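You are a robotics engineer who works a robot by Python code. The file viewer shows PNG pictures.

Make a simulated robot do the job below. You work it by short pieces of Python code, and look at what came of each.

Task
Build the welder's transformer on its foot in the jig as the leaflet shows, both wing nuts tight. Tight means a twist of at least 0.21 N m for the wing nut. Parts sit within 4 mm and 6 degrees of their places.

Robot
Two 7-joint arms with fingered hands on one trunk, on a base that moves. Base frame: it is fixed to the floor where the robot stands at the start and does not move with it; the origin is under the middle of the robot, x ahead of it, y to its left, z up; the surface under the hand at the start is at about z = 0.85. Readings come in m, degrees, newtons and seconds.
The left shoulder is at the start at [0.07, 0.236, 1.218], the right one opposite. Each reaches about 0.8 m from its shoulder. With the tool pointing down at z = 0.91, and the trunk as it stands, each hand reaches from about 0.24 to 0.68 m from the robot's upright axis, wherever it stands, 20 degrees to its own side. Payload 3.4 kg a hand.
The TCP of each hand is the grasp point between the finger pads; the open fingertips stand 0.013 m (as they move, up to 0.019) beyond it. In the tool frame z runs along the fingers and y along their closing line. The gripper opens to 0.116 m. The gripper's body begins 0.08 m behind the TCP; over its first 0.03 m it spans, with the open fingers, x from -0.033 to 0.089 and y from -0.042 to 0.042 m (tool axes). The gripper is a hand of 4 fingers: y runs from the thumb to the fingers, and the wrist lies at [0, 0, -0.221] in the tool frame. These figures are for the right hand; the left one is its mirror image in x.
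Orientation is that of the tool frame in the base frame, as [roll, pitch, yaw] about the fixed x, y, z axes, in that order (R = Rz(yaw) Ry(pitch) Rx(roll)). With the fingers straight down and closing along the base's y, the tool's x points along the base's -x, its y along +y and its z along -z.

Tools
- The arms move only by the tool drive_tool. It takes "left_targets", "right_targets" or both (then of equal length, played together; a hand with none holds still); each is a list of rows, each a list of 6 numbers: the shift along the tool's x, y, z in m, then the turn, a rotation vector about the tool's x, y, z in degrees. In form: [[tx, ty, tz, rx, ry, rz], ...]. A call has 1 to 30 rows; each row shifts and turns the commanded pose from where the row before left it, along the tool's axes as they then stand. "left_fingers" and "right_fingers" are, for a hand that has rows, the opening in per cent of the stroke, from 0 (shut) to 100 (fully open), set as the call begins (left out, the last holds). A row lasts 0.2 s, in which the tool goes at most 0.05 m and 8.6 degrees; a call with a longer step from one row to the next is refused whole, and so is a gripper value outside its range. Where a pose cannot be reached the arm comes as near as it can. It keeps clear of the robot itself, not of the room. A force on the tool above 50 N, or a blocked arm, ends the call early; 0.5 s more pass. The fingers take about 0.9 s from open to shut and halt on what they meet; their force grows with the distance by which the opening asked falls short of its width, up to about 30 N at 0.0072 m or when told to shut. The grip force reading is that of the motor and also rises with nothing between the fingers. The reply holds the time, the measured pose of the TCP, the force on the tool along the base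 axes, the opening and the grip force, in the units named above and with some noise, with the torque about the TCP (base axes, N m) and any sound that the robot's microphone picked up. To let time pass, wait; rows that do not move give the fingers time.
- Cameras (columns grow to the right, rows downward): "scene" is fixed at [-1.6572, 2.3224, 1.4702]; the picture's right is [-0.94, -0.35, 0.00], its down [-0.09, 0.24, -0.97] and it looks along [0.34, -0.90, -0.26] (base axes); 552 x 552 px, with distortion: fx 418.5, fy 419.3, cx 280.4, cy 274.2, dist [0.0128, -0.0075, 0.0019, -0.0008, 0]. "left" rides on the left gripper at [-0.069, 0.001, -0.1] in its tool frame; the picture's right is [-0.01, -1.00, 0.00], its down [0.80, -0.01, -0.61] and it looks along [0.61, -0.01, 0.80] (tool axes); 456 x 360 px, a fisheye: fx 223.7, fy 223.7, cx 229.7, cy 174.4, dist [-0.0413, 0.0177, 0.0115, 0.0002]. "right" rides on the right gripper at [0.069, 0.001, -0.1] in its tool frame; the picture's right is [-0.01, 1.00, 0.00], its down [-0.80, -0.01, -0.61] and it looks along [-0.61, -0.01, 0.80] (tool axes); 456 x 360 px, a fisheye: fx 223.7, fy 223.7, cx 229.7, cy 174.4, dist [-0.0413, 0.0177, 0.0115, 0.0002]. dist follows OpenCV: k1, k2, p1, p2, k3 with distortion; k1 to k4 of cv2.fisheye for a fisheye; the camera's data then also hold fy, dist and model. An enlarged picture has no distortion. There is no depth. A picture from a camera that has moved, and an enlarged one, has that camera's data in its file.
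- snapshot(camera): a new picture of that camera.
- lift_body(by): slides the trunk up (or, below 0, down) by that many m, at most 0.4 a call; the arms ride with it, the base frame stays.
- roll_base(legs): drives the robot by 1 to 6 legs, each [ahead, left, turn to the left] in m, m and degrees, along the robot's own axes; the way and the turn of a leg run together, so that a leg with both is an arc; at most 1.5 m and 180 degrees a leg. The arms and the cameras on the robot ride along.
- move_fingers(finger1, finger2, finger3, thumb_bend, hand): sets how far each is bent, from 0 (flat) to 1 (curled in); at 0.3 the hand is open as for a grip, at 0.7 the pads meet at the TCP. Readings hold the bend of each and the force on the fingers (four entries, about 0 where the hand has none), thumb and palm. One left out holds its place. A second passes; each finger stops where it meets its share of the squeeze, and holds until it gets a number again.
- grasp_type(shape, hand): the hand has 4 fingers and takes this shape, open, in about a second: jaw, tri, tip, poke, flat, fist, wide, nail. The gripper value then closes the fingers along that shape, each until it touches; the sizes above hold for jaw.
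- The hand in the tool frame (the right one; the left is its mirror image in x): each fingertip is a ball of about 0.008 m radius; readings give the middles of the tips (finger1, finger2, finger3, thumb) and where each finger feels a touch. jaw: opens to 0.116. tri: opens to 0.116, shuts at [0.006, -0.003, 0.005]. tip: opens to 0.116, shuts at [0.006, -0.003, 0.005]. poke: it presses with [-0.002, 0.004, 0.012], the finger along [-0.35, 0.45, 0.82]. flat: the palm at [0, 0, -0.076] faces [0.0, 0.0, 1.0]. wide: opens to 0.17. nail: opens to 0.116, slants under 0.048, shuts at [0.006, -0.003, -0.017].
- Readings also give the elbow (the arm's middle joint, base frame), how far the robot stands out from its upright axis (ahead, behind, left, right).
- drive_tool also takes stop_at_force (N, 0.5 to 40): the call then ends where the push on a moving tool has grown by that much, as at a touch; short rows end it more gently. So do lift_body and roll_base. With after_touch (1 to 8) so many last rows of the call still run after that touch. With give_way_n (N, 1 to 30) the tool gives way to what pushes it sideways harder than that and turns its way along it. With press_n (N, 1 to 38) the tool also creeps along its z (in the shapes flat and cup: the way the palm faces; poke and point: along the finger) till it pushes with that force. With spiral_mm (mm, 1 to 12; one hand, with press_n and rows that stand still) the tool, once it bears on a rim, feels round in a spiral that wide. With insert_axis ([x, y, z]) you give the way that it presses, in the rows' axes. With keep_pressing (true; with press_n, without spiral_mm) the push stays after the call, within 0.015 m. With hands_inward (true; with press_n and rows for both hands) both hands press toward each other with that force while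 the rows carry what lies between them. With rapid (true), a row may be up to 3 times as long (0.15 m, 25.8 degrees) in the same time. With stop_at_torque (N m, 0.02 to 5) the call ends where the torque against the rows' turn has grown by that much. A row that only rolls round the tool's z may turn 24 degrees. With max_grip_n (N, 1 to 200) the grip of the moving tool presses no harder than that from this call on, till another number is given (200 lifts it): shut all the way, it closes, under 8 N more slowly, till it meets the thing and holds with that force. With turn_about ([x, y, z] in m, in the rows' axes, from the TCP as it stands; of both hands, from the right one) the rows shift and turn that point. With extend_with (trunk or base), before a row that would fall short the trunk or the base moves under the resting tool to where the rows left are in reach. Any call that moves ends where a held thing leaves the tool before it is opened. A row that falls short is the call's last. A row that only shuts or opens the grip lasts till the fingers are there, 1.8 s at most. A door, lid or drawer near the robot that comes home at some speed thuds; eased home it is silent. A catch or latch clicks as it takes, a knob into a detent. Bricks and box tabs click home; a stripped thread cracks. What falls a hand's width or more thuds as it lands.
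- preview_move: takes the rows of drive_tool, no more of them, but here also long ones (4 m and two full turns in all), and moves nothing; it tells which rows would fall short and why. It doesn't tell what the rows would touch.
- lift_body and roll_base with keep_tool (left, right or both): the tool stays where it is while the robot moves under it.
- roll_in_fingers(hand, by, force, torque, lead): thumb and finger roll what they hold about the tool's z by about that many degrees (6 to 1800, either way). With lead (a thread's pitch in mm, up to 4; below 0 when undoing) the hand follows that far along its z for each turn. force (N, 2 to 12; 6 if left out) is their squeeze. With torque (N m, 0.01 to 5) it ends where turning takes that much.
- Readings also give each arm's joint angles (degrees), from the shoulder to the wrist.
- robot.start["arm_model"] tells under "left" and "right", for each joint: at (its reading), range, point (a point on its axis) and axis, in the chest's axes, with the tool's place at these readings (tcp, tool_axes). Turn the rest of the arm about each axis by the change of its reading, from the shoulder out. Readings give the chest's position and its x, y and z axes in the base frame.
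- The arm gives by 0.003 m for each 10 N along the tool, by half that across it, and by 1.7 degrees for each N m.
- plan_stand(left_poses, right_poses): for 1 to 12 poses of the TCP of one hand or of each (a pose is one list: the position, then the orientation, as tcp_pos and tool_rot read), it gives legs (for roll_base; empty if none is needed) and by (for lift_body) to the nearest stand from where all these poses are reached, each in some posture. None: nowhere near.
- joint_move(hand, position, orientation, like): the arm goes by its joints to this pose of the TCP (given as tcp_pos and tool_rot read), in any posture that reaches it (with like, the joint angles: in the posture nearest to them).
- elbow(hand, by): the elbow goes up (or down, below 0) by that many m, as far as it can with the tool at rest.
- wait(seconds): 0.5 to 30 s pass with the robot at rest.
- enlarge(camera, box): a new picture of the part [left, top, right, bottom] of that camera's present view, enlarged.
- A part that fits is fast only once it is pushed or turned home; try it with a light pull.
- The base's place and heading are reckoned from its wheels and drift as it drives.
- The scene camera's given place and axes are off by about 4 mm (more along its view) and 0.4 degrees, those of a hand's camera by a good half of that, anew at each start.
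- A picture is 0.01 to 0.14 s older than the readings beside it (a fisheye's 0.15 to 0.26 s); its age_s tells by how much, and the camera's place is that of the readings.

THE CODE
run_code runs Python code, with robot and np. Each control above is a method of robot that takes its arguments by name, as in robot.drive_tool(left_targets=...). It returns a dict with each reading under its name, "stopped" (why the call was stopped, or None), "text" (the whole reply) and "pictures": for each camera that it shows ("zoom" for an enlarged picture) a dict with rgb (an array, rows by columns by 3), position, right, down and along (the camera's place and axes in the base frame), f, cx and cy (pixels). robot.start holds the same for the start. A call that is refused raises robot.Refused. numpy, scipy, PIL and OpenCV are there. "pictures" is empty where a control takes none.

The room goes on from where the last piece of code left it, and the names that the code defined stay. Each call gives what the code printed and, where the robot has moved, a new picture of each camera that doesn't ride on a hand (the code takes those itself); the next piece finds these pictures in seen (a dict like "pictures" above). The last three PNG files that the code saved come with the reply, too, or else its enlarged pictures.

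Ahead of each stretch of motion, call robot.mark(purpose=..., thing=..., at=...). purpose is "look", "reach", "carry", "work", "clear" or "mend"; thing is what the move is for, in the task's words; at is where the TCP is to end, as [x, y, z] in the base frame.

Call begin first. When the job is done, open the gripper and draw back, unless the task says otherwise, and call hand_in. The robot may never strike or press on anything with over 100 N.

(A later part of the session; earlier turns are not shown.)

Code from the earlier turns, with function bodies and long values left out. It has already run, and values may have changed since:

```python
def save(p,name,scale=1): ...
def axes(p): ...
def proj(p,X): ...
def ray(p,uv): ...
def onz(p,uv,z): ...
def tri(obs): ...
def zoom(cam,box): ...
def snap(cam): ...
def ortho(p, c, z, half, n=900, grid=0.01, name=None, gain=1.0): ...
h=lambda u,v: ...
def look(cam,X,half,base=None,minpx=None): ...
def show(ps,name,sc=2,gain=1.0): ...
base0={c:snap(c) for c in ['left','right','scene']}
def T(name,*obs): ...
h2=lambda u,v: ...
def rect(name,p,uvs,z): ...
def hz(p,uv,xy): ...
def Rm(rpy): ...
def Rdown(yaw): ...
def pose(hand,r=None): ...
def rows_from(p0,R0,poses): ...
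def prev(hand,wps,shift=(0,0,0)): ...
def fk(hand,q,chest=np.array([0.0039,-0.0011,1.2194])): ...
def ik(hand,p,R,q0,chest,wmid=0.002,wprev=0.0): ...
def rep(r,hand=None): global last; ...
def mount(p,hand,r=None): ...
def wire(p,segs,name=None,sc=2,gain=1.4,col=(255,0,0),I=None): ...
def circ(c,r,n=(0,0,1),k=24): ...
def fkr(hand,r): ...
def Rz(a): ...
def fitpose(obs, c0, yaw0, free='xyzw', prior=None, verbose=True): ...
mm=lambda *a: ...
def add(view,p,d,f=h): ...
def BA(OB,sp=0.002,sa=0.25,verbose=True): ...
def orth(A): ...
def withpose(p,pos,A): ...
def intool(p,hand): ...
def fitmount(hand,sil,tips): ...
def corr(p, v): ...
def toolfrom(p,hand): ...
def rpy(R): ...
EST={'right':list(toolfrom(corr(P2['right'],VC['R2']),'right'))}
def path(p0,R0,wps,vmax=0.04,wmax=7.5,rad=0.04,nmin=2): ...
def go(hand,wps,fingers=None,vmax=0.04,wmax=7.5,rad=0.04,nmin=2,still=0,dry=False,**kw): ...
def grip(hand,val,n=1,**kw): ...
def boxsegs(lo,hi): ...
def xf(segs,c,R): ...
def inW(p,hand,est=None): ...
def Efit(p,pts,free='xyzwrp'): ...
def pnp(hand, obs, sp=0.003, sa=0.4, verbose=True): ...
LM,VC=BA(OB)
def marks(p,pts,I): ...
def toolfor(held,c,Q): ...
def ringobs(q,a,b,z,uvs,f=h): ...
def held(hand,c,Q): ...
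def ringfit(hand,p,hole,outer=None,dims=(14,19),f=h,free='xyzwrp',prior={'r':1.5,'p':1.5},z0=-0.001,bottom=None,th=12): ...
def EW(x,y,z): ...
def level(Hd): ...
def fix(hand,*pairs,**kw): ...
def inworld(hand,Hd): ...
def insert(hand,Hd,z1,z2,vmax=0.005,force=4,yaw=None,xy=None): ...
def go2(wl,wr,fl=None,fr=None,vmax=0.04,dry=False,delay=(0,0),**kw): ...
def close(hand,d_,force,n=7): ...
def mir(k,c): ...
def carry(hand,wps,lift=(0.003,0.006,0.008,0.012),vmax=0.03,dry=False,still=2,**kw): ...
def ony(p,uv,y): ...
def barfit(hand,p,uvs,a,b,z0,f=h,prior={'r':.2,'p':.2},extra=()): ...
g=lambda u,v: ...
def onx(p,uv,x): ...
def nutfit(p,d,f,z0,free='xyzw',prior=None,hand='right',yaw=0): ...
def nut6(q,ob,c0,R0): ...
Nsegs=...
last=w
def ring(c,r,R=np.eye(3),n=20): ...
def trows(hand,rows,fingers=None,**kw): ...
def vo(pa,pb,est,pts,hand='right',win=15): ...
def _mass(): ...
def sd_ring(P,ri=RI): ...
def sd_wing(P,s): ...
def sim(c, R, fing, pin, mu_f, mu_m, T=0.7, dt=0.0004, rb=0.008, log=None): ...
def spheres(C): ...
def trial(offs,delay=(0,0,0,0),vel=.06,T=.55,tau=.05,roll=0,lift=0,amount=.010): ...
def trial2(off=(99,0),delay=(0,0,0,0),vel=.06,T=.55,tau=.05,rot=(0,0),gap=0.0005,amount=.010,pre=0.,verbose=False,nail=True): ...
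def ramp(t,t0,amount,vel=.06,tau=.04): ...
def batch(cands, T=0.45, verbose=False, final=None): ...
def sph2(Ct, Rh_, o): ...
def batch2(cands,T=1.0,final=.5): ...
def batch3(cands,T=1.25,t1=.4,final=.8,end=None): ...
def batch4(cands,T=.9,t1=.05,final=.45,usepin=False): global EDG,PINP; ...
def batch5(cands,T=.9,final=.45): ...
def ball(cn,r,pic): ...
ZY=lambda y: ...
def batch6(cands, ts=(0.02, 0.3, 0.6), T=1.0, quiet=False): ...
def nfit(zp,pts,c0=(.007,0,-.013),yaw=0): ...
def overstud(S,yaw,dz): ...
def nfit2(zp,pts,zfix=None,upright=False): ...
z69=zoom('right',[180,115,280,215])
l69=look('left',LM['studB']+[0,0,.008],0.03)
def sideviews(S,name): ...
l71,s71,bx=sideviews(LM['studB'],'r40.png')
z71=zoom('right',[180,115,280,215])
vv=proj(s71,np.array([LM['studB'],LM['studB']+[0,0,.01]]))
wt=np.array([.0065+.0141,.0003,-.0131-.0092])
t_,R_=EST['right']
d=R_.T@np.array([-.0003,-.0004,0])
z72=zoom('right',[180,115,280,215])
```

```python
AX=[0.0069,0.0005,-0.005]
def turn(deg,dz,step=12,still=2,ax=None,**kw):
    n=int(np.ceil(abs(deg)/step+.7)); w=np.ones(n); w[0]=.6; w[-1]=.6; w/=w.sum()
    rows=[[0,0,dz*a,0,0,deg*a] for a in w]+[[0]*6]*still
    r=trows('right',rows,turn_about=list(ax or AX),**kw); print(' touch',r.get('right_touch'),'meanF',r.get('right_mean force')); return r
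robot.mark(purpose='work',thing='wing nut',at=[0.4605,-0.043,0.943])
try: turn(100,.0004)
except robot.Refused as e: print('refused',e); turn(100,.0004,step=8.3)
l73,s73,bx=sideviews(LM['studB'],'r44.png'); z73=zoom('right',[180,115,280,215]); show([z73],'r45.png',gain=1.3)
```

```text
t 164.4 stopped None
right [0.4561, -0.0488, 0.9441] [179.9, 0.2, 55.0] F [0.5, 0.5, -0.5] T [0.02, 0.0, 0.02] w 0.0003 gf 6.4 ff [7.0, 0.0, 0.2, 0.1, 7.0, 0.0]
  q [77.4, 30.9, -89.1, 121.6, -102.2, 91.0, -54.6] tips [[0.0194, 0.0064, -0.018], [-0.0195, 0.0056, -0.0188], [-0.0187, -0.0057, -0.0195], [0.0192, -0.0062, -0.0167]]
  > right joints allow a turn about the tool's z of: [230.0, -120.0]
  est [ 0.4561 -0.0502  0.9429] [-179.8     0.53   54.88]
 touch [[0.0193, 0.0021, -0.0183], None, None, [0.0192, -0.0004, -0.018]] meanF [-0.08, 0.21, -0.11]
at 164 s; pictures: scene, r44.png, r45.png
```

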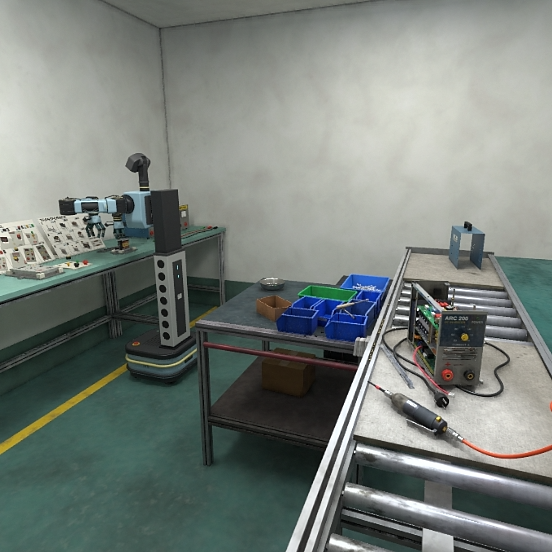

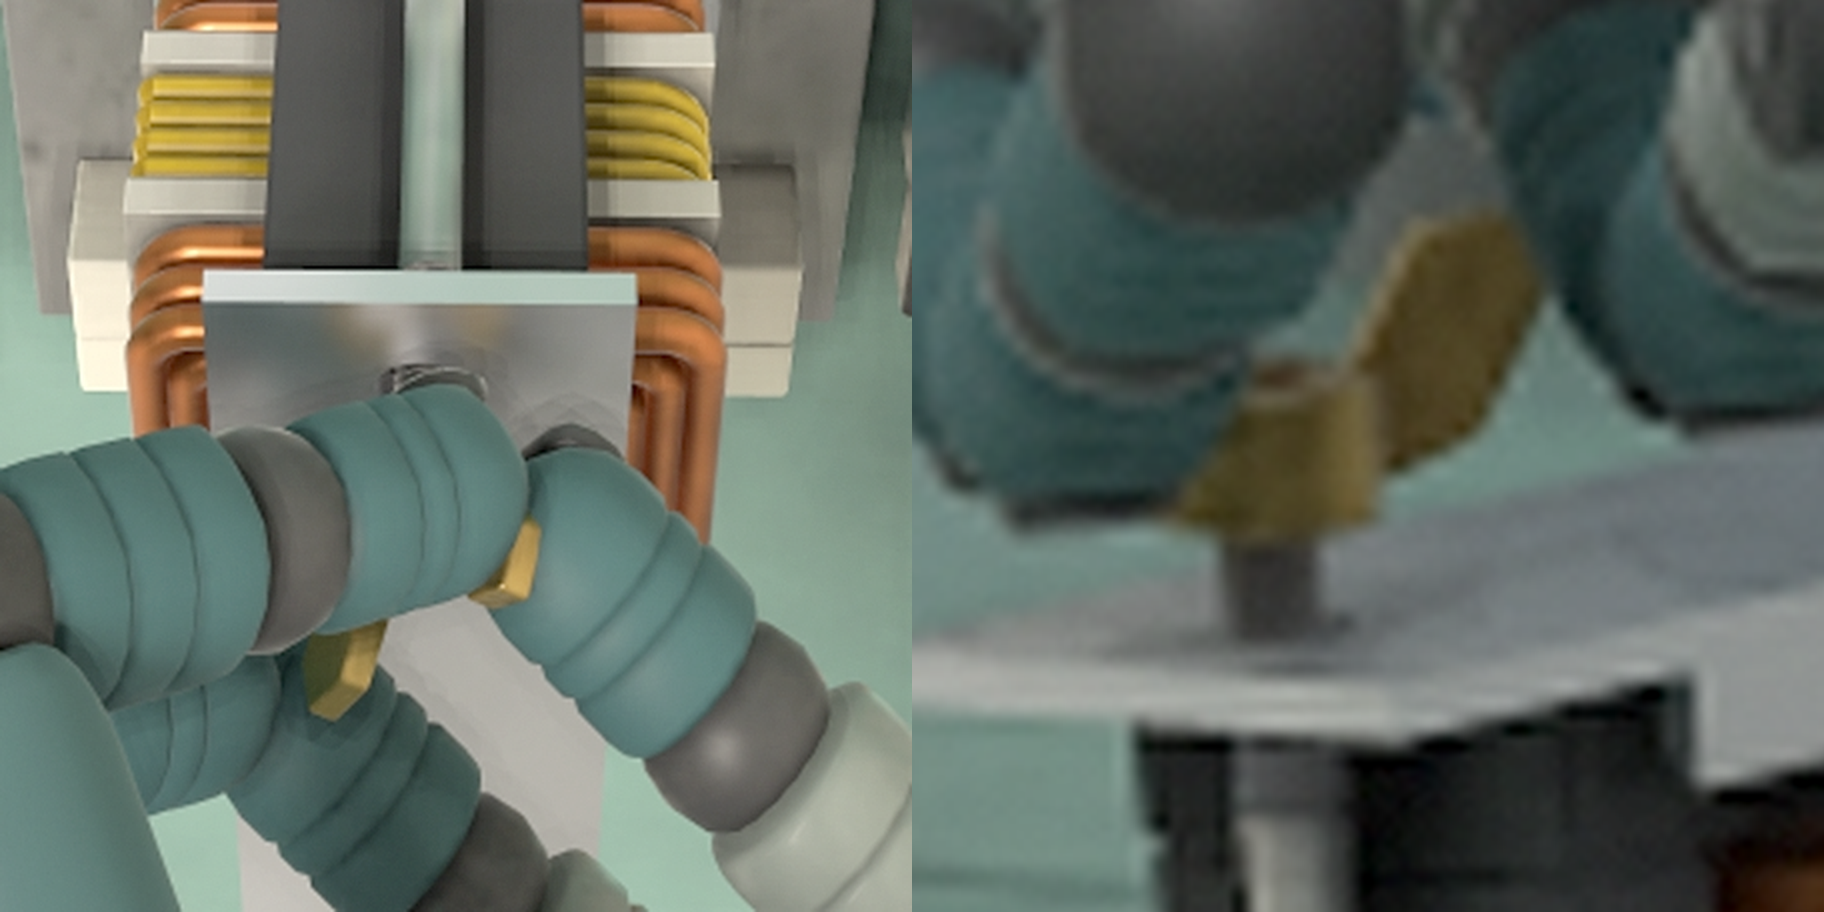

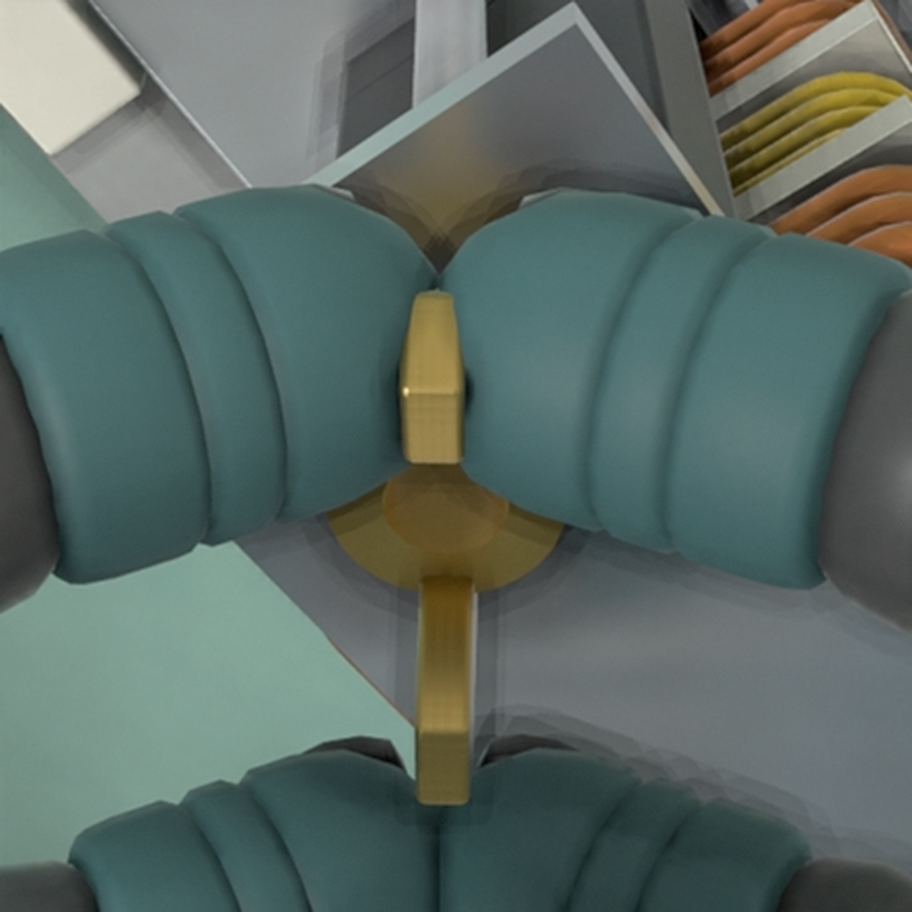

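```python
turn(110,.0012)
l74,s74,bx=sideviews(LM['studB'],'r46.png'); z74=zoom('right',[180,115,280,215]); show([z74],'r47.png',gain=1.3)
```

```text
t 167.6 stopped None
right [0.4559, -0.0368, 0.9433] [179.8, 0.0, -54.9] F [0.5, 1.6, 0.1] T [0.04, 0.0, 0.03] w 0.0003 gf 7.6 ff [6.0, 0.0, 0.0, 0.0, 6.5, 0.0]
  q [69.3, 28.0, -81.9, 119.9, -106.8, 97.4, 54.4] tips [[0.0194, 0.0064, -0.018], [-0.0195, 0.0056, -0.0188], [-0.0187, -0.0057, -0.0195], [0.0192, -0.0062, -0.0167]]
  > right joints allow a turn about the tool's z of: [120.0, -230.0]
  est [ 0.4559 -0.0382  0.9421] [-179.9     0.33  -55.02]
 touch [[0.0188, 0.0014, -0.0176], None, None, [0.018, -0.0011, -0.0169]] meanF [0.2, 0.14, -0.08]
at 168 s; pictures: scene, r46.png, r47.png
```

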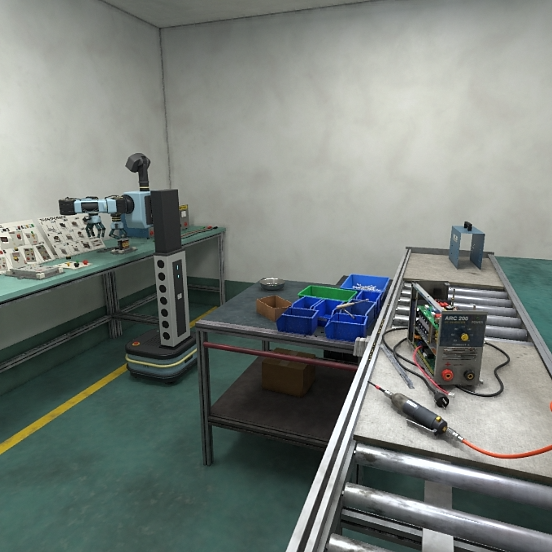

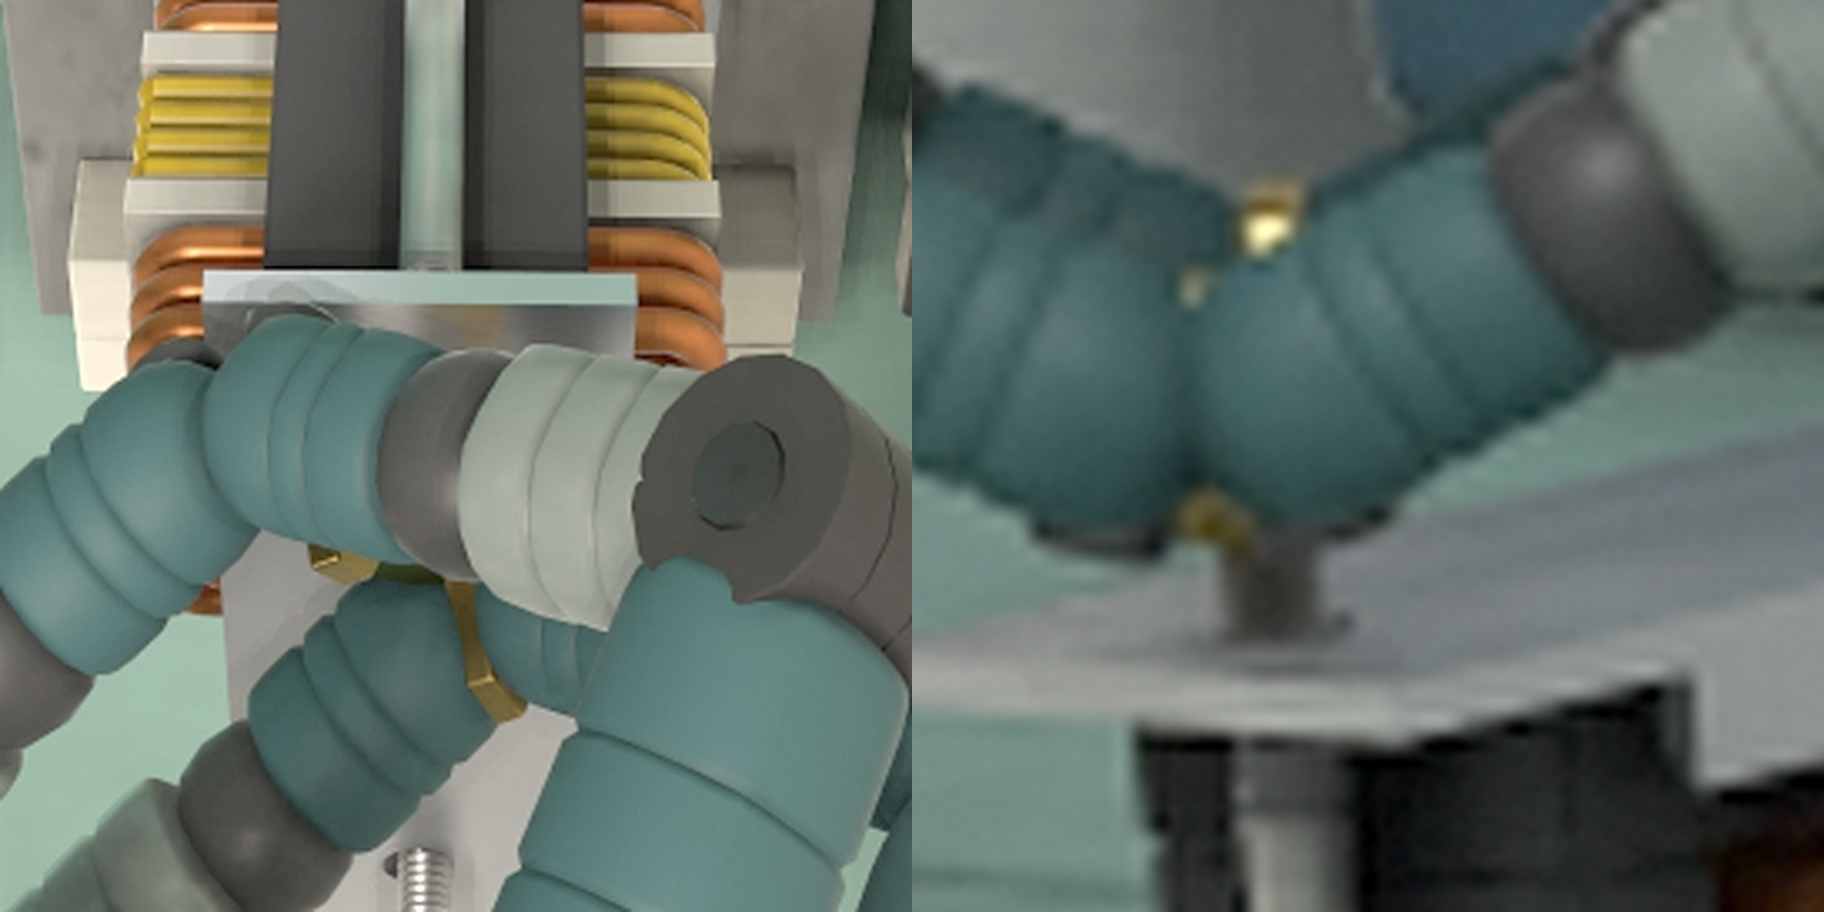

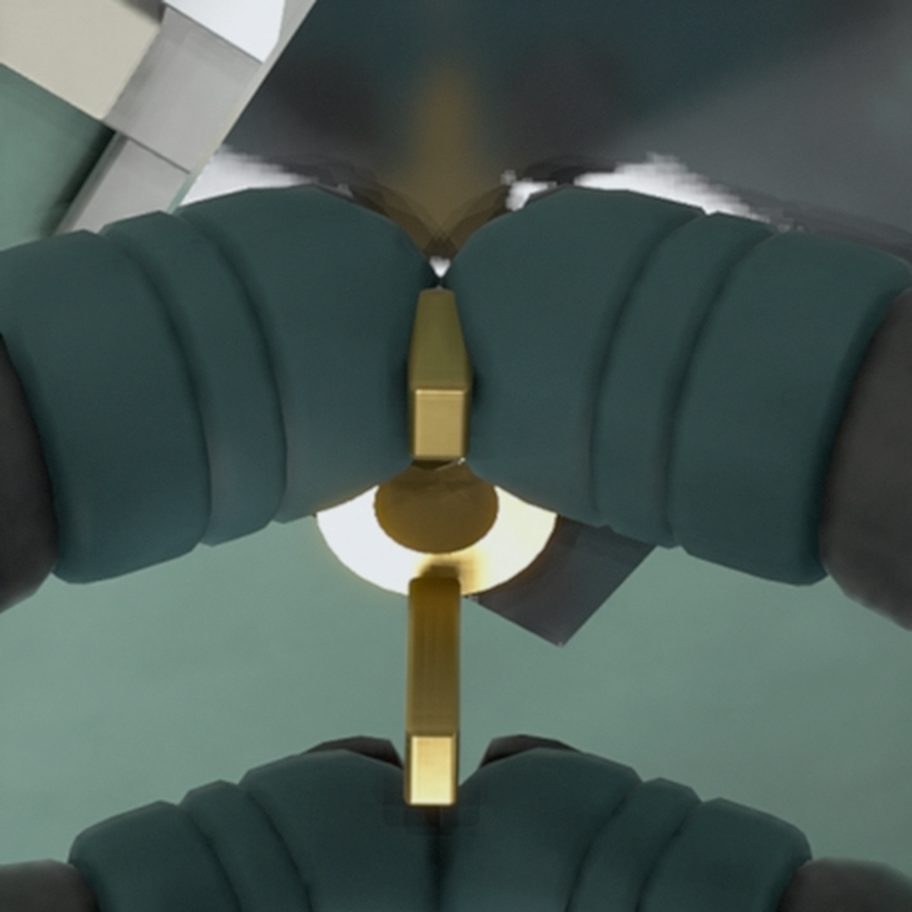

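```python
nfit2(z72,dict(nt=(441,381),ni=(443,458),ft=(449,811),fi=(448,734),nw=(440,289),fh=(448,583),bf=(447,556)))
nfit2(z73,dict(nt=(432,392),ni=(435,461),ft=(443,803),fi=(444,731),nw=(434,294),fh=(446,577),bf=(446,553)))
nfit2(z74,dict(nt=(441,389),ni=(439,460),ft=(433,804),fi=(433,736),nw=(440,291),fh=(435,579),bf=(436,553)))
turn(112,.0012)
l75,s75,bx=sideviews(LM['studB'],'r48.png'); z75=zoom('right',[180,115,280,215]); show([z75],'r49.png',gain=1.3)
```

```text
[  6.58   0.5  -13.75  -0.17   0.5   -0.38] cost 0.009
[  6.45   0.4  -13.29  -1.75   2.44  -0.6 ] cost 0.034
[  7.01  -0.03 -14.08   0.25   2.2    1.43] cost 0.044
t 170.5 stopped None
right [0.4673, -0.0431, 0.9431] [-179.9, 0.0, -167.2] F [1.0, 0.9, -1.3] T [-0.02, 0.02, 0.0] w 0.0003 gf 7.4 ff [7.1, 0.1, 0.0, 0.0, 6.2, 0.0]
  q [61.5, 27.6, -74.4, 118.7, -111.8, 102.8, 162.2] tips [[0.0192, 0.0089, -0.0186], [-0.0195, 0.0056, -0.0188], [-0.0187, -0.0057, -0.0195], [0.0192, -0.0062, -0.0167]]
  > right joints allow a turn about the tool's z of: [10.0, -340.0]
  est [ 0.4673 -0.0445  0.9419] [-179.6     0.33 -167.32]
 touch [[0.018, 0.0019, -0.0176], None, None, [0.019, -0.0007, -0.0175]] meanF [0.18, 0.67, -0.18]
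at 170 s; pictures: scene, r48.png, r49.png
```

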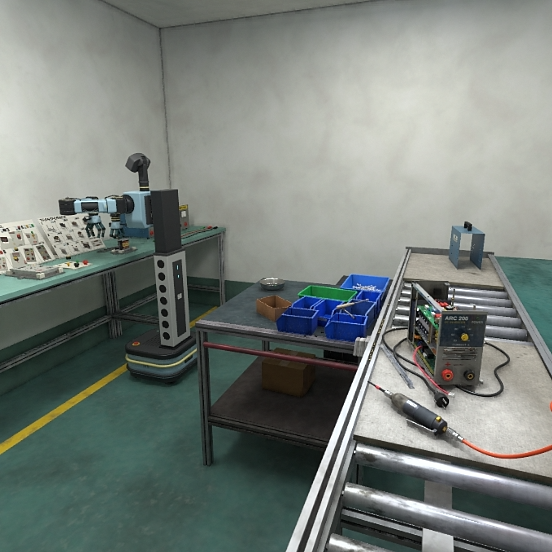

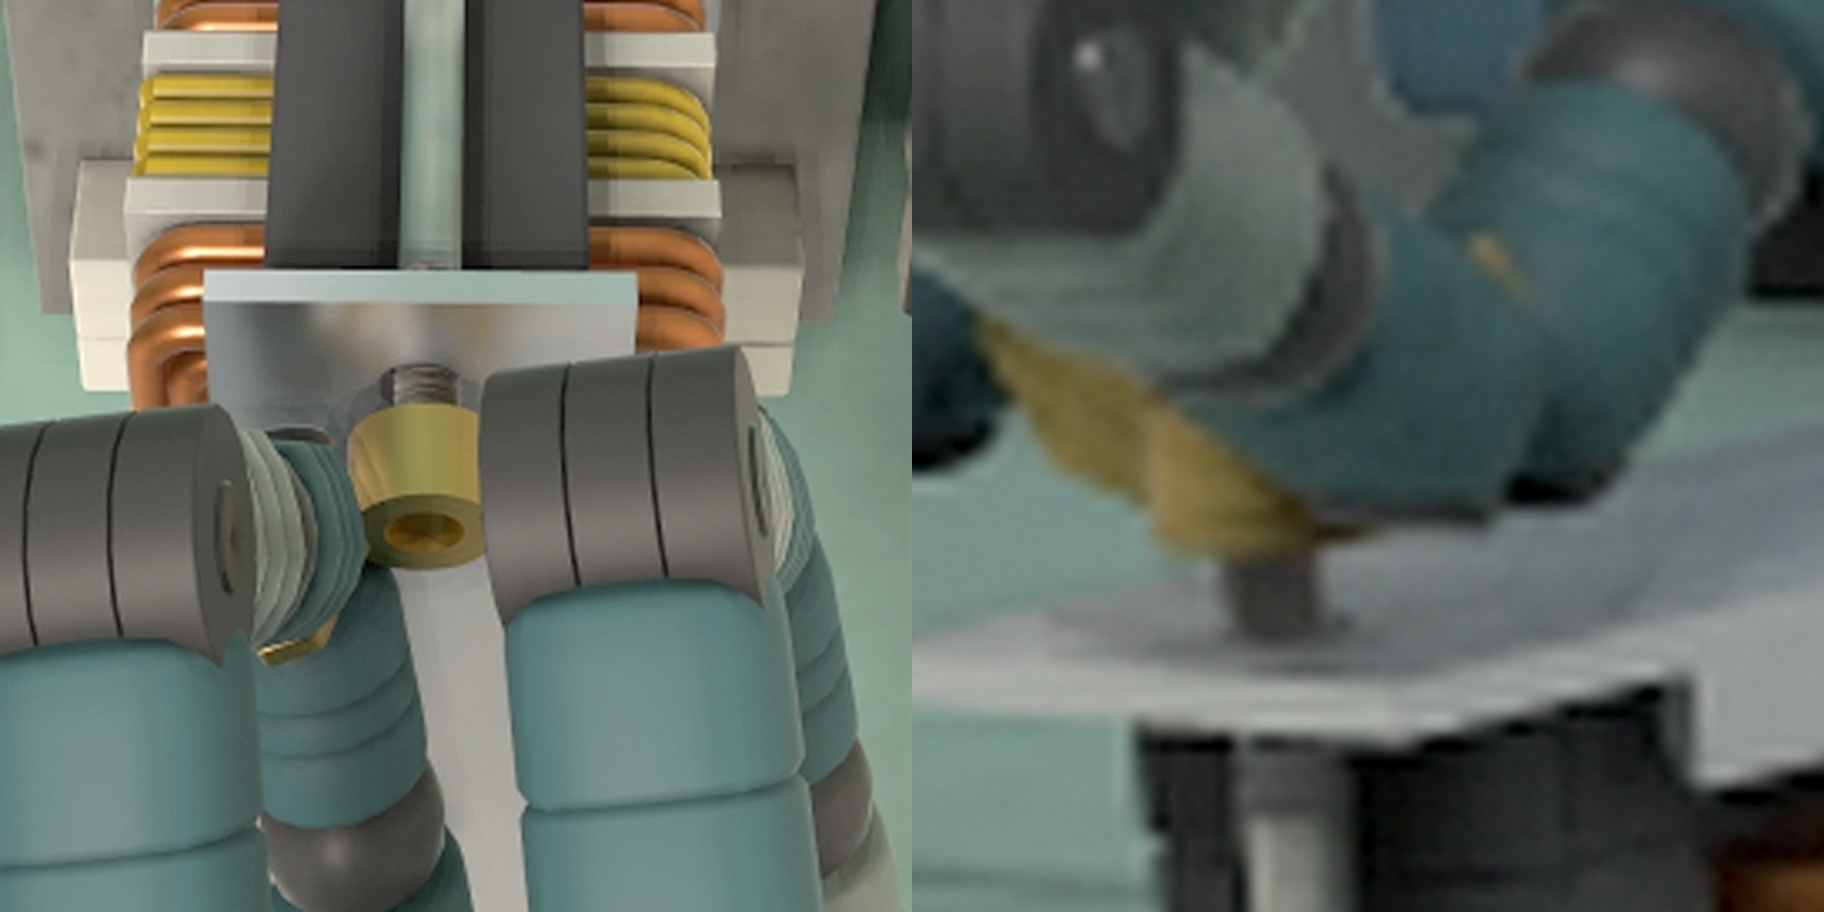

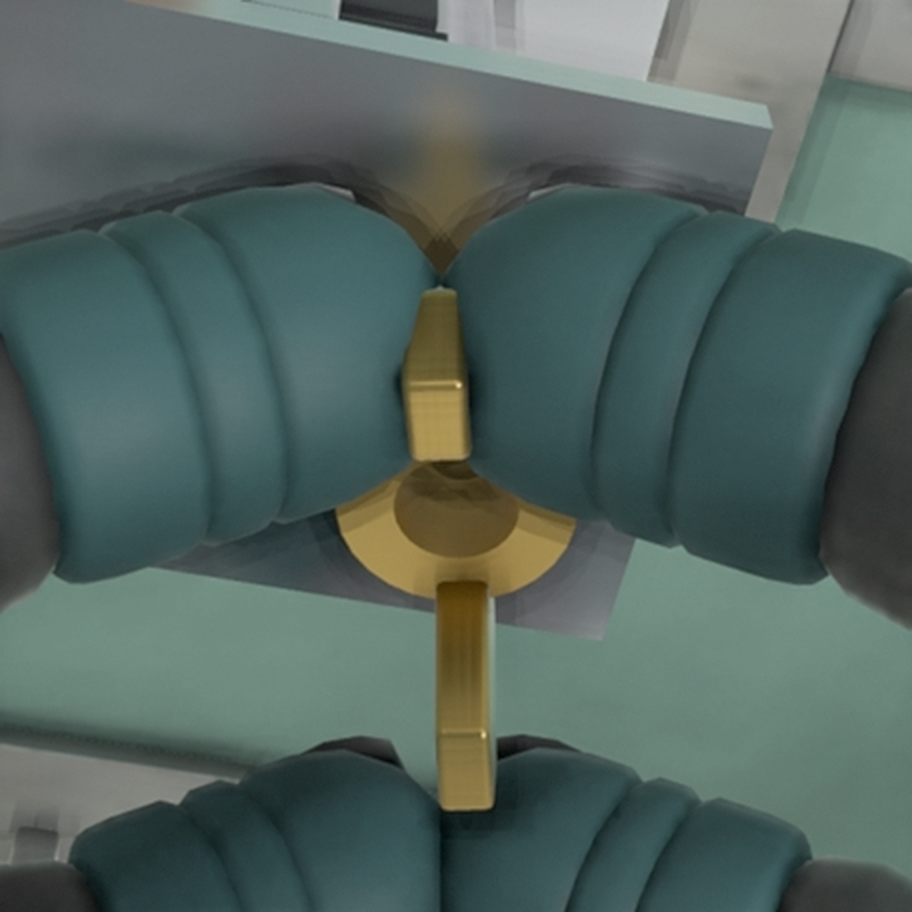

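```python
print(last['left_fingertips'],last['left_grip_width'])
EST['right']=[np.array([0.4673,-0.0440,0.9415]),Rdown(192.8)]
p0,R_=EST['right']; SB=LM['studB']
robot.mark(purpose='reach',thing='wing nut',at=[0.503,-0.010,0.968])
ps=[(p0,R_),(p0+[0,0,.003],R_),(p0+[0,0,.014],R_),(p0+[0,0,.028],R_),(p0+[.002,.002,.040],Rdown(198)),(p0+[.005,.005,.046],Rdown(204))]
trows('right',rows_from(p0,R_,ps),fingers=15)
tipT=np.array([.019,.040,.0065]); st=SB+.015*np.array([np.cos(np.radians(103)),np.sin(np.radians(103)),0]); T=st-Rdown(270)@tipT; T[2]=0.986
go('right',[(T,270)],fingers=55,still=1,wmax=8)
p76=snap('right'); z76=look('right',SB+[0,0,.008],0.04,p76); l76=look('left',SB+[0,0,.002],0.012); show([z76,l76],'r50.png',gain=1.3)
```

```text
[[-0.0186, 0.0384, 0.0058], [0.0196, 0.0385, 0.005], [0.0194, -0.0378, 0.0049], [-0.0188, -0.038, 0.0038]] 0.0593
t 173.3 stopped None
right [0.4715, -0.0384, 0.9888] [-179.9, 0.1, -155.9] F [0.2, 0.4, 0.6] T [-0.02, 0.02, 0.03] w 0.0175 gf 0.1 ff [0.1, 0.0, 0.1, 0.1, 0.0, 0.1]
  q [73.5, 27.1, -77.1, 118.1, -101.0, 101.3, 154.0] tips [[0.0187, 0.0174, -0.0174], [-0.0192, 0.0161, -0.018], [-0.0197, -0.0155, -0.0184], [0.0188, -0.0164, -0.0168]]
  > right joints allow a turn about the tool's z of: [20.0, -320.0]
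  est [ 0.4723 -0.039   0.9875] [-180.    0. -156.]
t 175.8 stopped None
right [0.4972, -0.0096, 0.9865] [-179.9, -0.3, -89.8] F [0.2, 0.3, 0.0] T [0.0, 0.01, -0.02] w 0.0636 gf 0.1 ff [0.0, 0.0, 0.0, 0.1, 0.0, 0.0]
  q [77.8, 20.6, -80.9, 108.4, -99.7, 98.3, 85.9] tips [[0.0182, 0.0401, -0.0027], [-0.0191, 0.0407, -0.0028], [-0.0187, -0.04, -0.003], [0.0189, -0.0402, -0.0035]]
  > right joints allow a turn about the tool's z of: [90.0, -250.0]
  est [ 0.4971 -0.0094  0.986 ] [-180.    0.  -90.]
at 176 s; pictures: scene, r50.png
```

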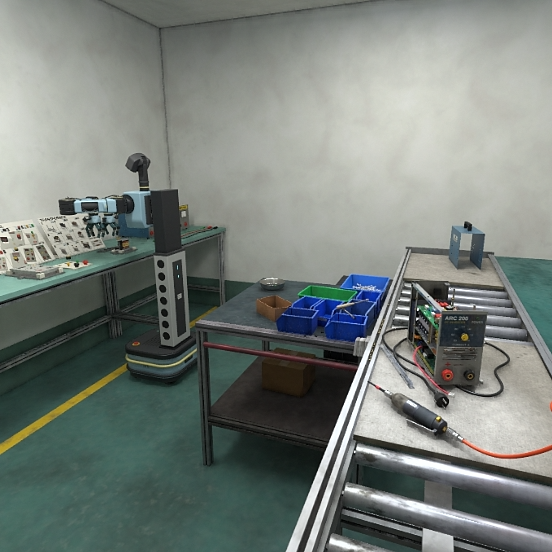

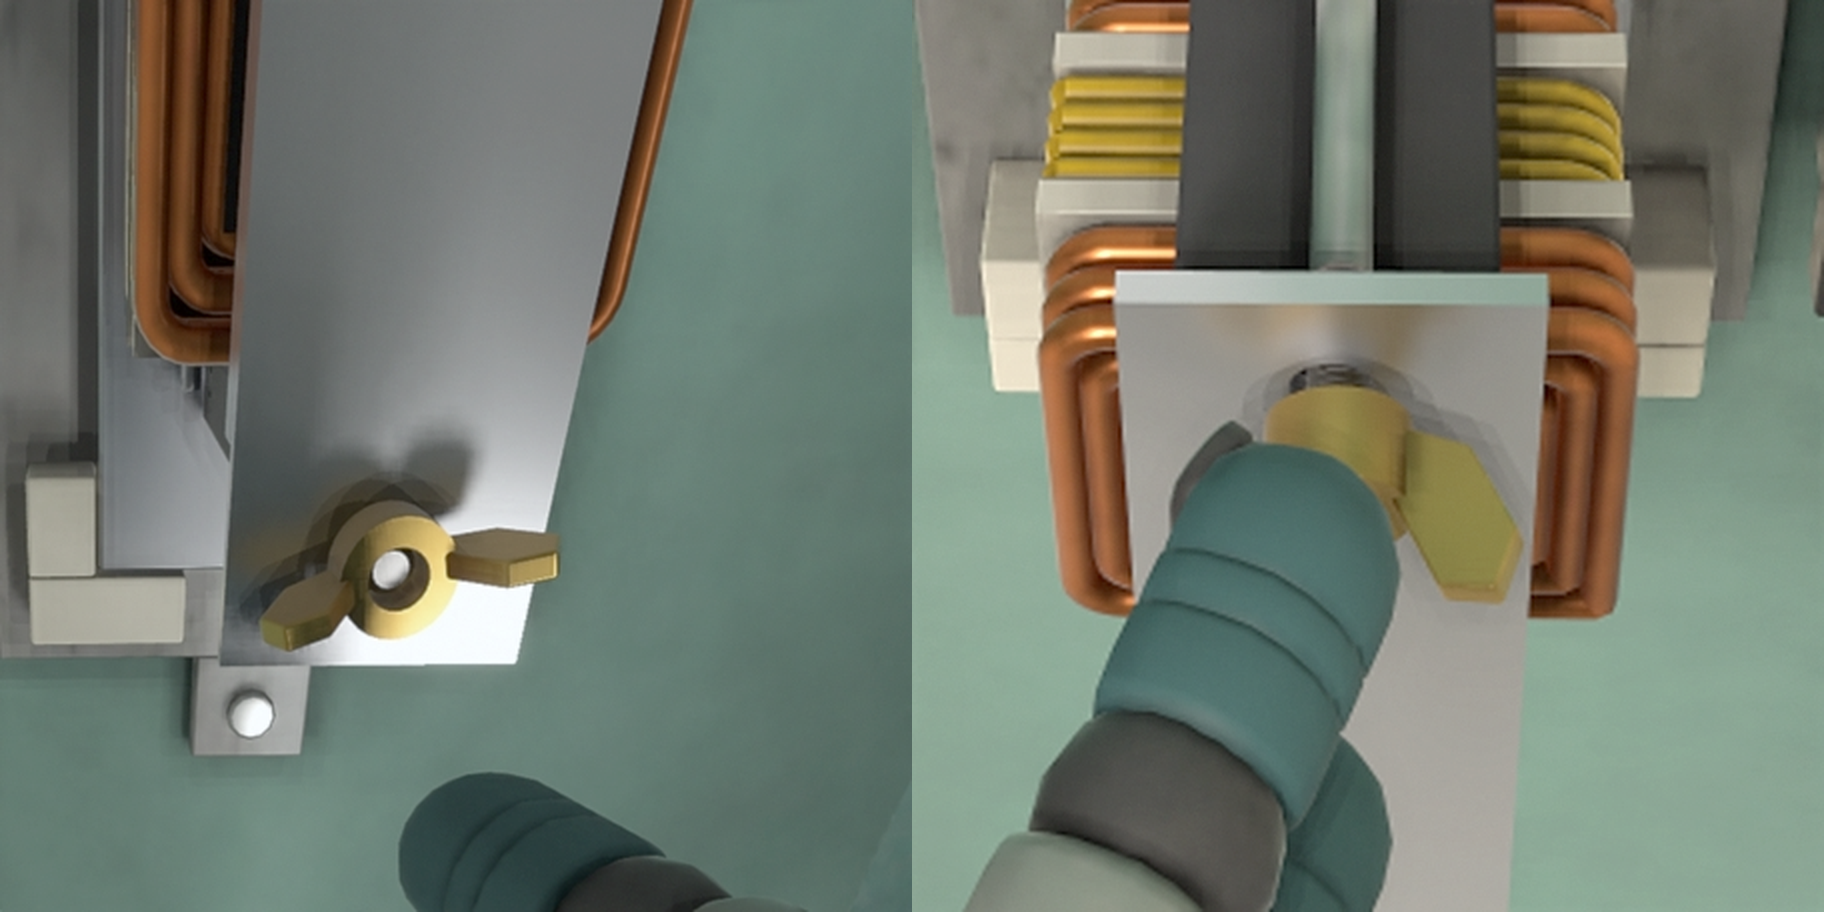

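```python
fix('right',(z76,{'Lb1':(30,643),'Lb3':(27,464),'Lblk--':(95,463),'Lblk--o':(185,577)},h),sa=0.15)
q=inW(z76,'right')
ob=[((0,0,0),h(400,578)),((13.8,0,9.0),h(275,638)),((9,0,8.2),h(325,624)),((-13.8,0,9.0),h(554,566)),((-9,0,8.2),h(510,573)),((-15.8,-1.5,4.4),h(560,537)),((15.8,-1.5,4.4),h(260,616)),((-12,-1.5,-3.2),h(499,528))]
cB,RB=nut6(q,ob,SB+[0,0,.005],Rz(12)); print(cB,RB,np.degrees(np.arctan2(RB[1,0],RB[0,0])))
print('plate corners',onz(q,h(219,665),.942),onz(q,h(517,663),.942))
print('left: nut near bottom edge',ony(l76,h2(1338,386),-.043+.0066),'before',ony(l75,h(422,402),-.043+.0066),'stud at plate',ony(l76,h2(1338,365),-.043+.003),'stud top',ony(l69,h(431,374),-.043))
wire(q,xf(Nsegs,cB,RB)+ball(EST['right'][0]+EST['right'][1]@np.array([.019,.040,-.003]),.008,q),'r51.png')
l,s76,bx=sideviews(SB,'r52.png')
```

```text
pnp corr [ 0.26  3.7  -9.97 -0.01 -0.01  0.16] res [0.26 0.65 0.54 1.51]
 tool [ 0.4974 -0.0057  0.976 ] [-179.99   -0.01  -89.84]
res [0.3  0.69 0.15 0.1  0.68 0.27 0.48 0.31]
[ 0.4602 -0.0404  0.9437] [[ 0.965  -0.261   0.0269]
 [ 0.2613  0.9652 -0.0119]
 [-0.0229  0.0185  0.9996]] 15.153475019940162
plate corners [ 0.4792 -0.0304  0.942 ] [ 0.444  -0.0305  0.942 ]
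left: nut near bottom edge [ 0.4584 -0.0364  0.9504] before [ 0.4582 -0.0364  0.9516] stud at plate [ 0.4583 -0.04    0.9463] stud top [ 0.4579 -0.043   0.9532]
at 176 s; pictures: r51.png, r52.png
```

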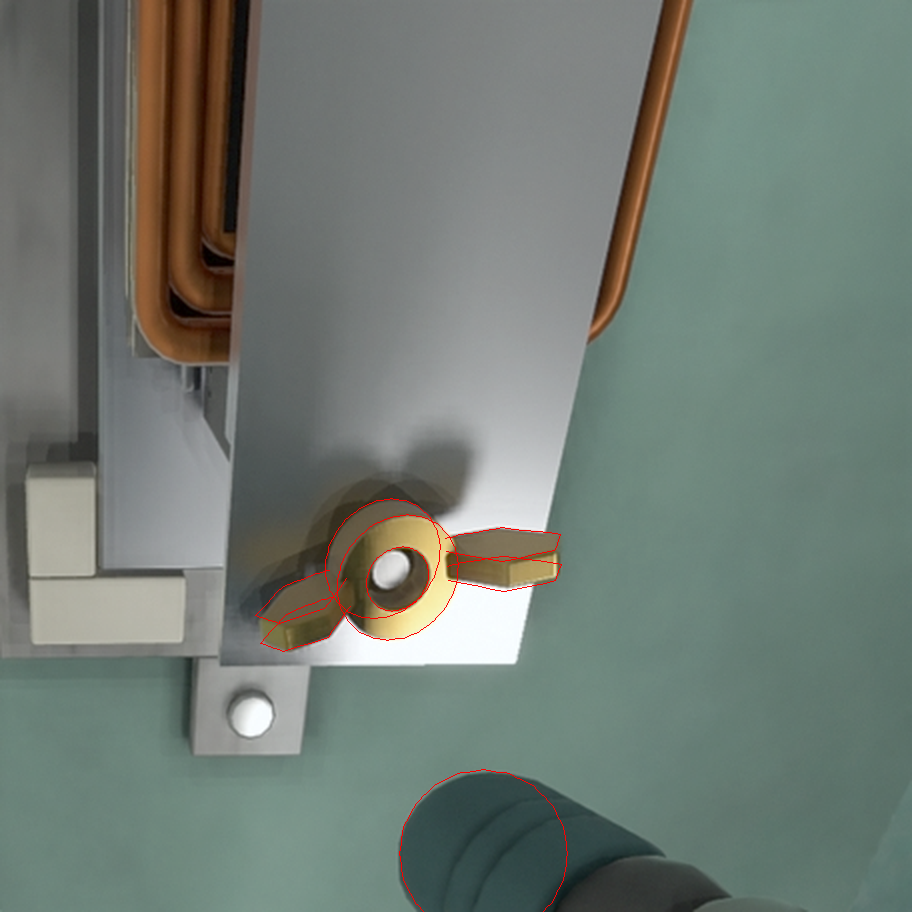

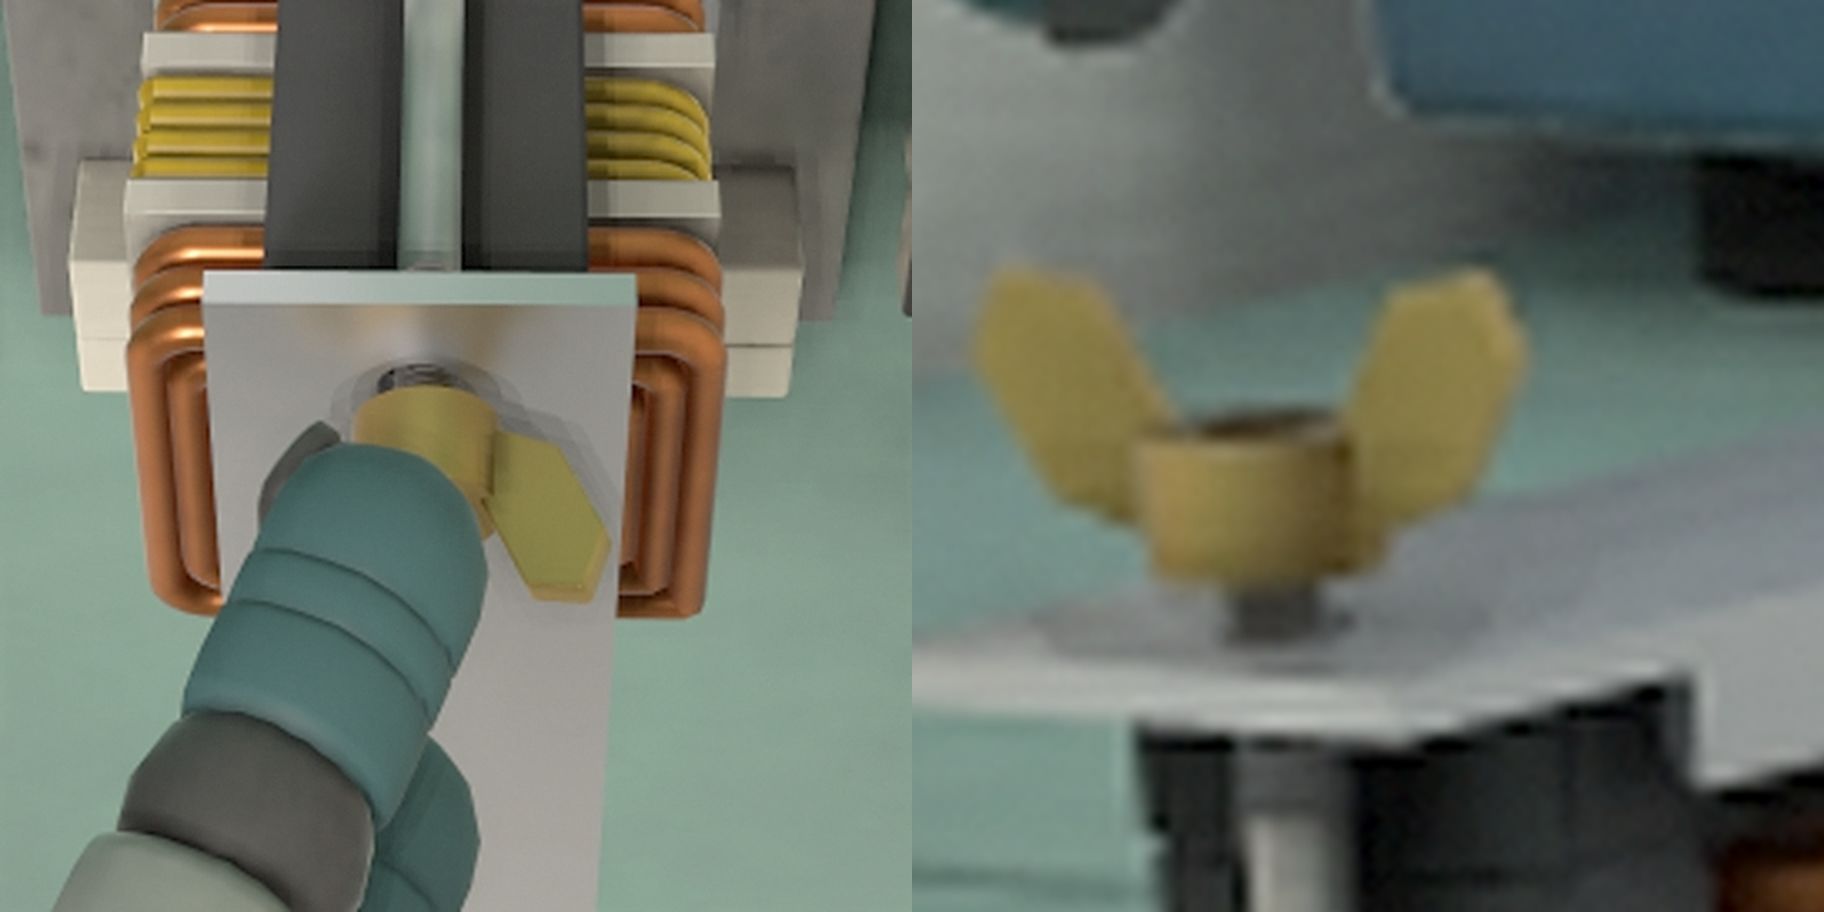

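```python
EST['right']=[np.array([0.4977,-0.0085,0.987]),Rdown(270)]
tipT=np.array([.019,.040,-.003])
def circle(S,a0,deg,z0,dz,r=.0155,step=30,ramp_in=True):
    n=int(np.ceil(deg/step+.9)); w=np.ones(n); w[0]=.6 if ramp_in else 1; w[-1]=.5; f=np.cumsum(w)/w.sum(); R=EST['right'][1]
    return [(np.array([S[0]+r*np.cos(np.radians(a0-deg*s)),S[1]+r*np.sin(np.radians(a0-deg*s)),z0-dz*s])-R@tipT,R) for s in f]
p0,R_=EST['right']; cs_=circle(SB,95,485,0.960,.0012,ramp_in=False); s0=circle(SB,95,1e-3,0.960,0)[-1][0]
ps=[(p0+(s0-p0)*np.array([a,a,b]),R_) for a,b in ((.15,.2),(.4,.55),(.7,.85),(1,1))]+cs_
robot.mark(purpose='work',thing='wing nut',at=[float(v) for v in ps[-1][0]])
trows('right',rows_from(p0,R_,ps)+[[0]*6])
l77,s77,bx=sideviews(SB,'r53.png'); z77=look('right',SB+[0,0,.008],0.025); show([z77],'r54.png',gain=1.3)
```

```text
t 180.9 stopped None
right [0.5145, -0.0307, 0.9557] [180.0, -0.3, -90.2] F [2.1, 3.3, 0.3] T [-0.03, 0.05, -0.05] w 0.0636 gf 0.2 ff [3.1, 0.1, 0.1, 0.1, 0.1, 0.0]
  q [75.2, 24.9, -83.0, 107.6, -102.8, 94.9, 81.5] tips [[0.0183, 0.0385, -0.0018], [-0.0191, 0.0407, -0.0028], [-0.0187, -0.04, -0.003], [0.0189, -0.0402, -0.0035]]
  > right joints allow a turn about the tool's z of: [100.0, -250.0]
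  est [ 0.5139 -0.0318  0.9558] [180.   0. -90.]
at 181 s; pictures: scene, r53.png, r54.png
```

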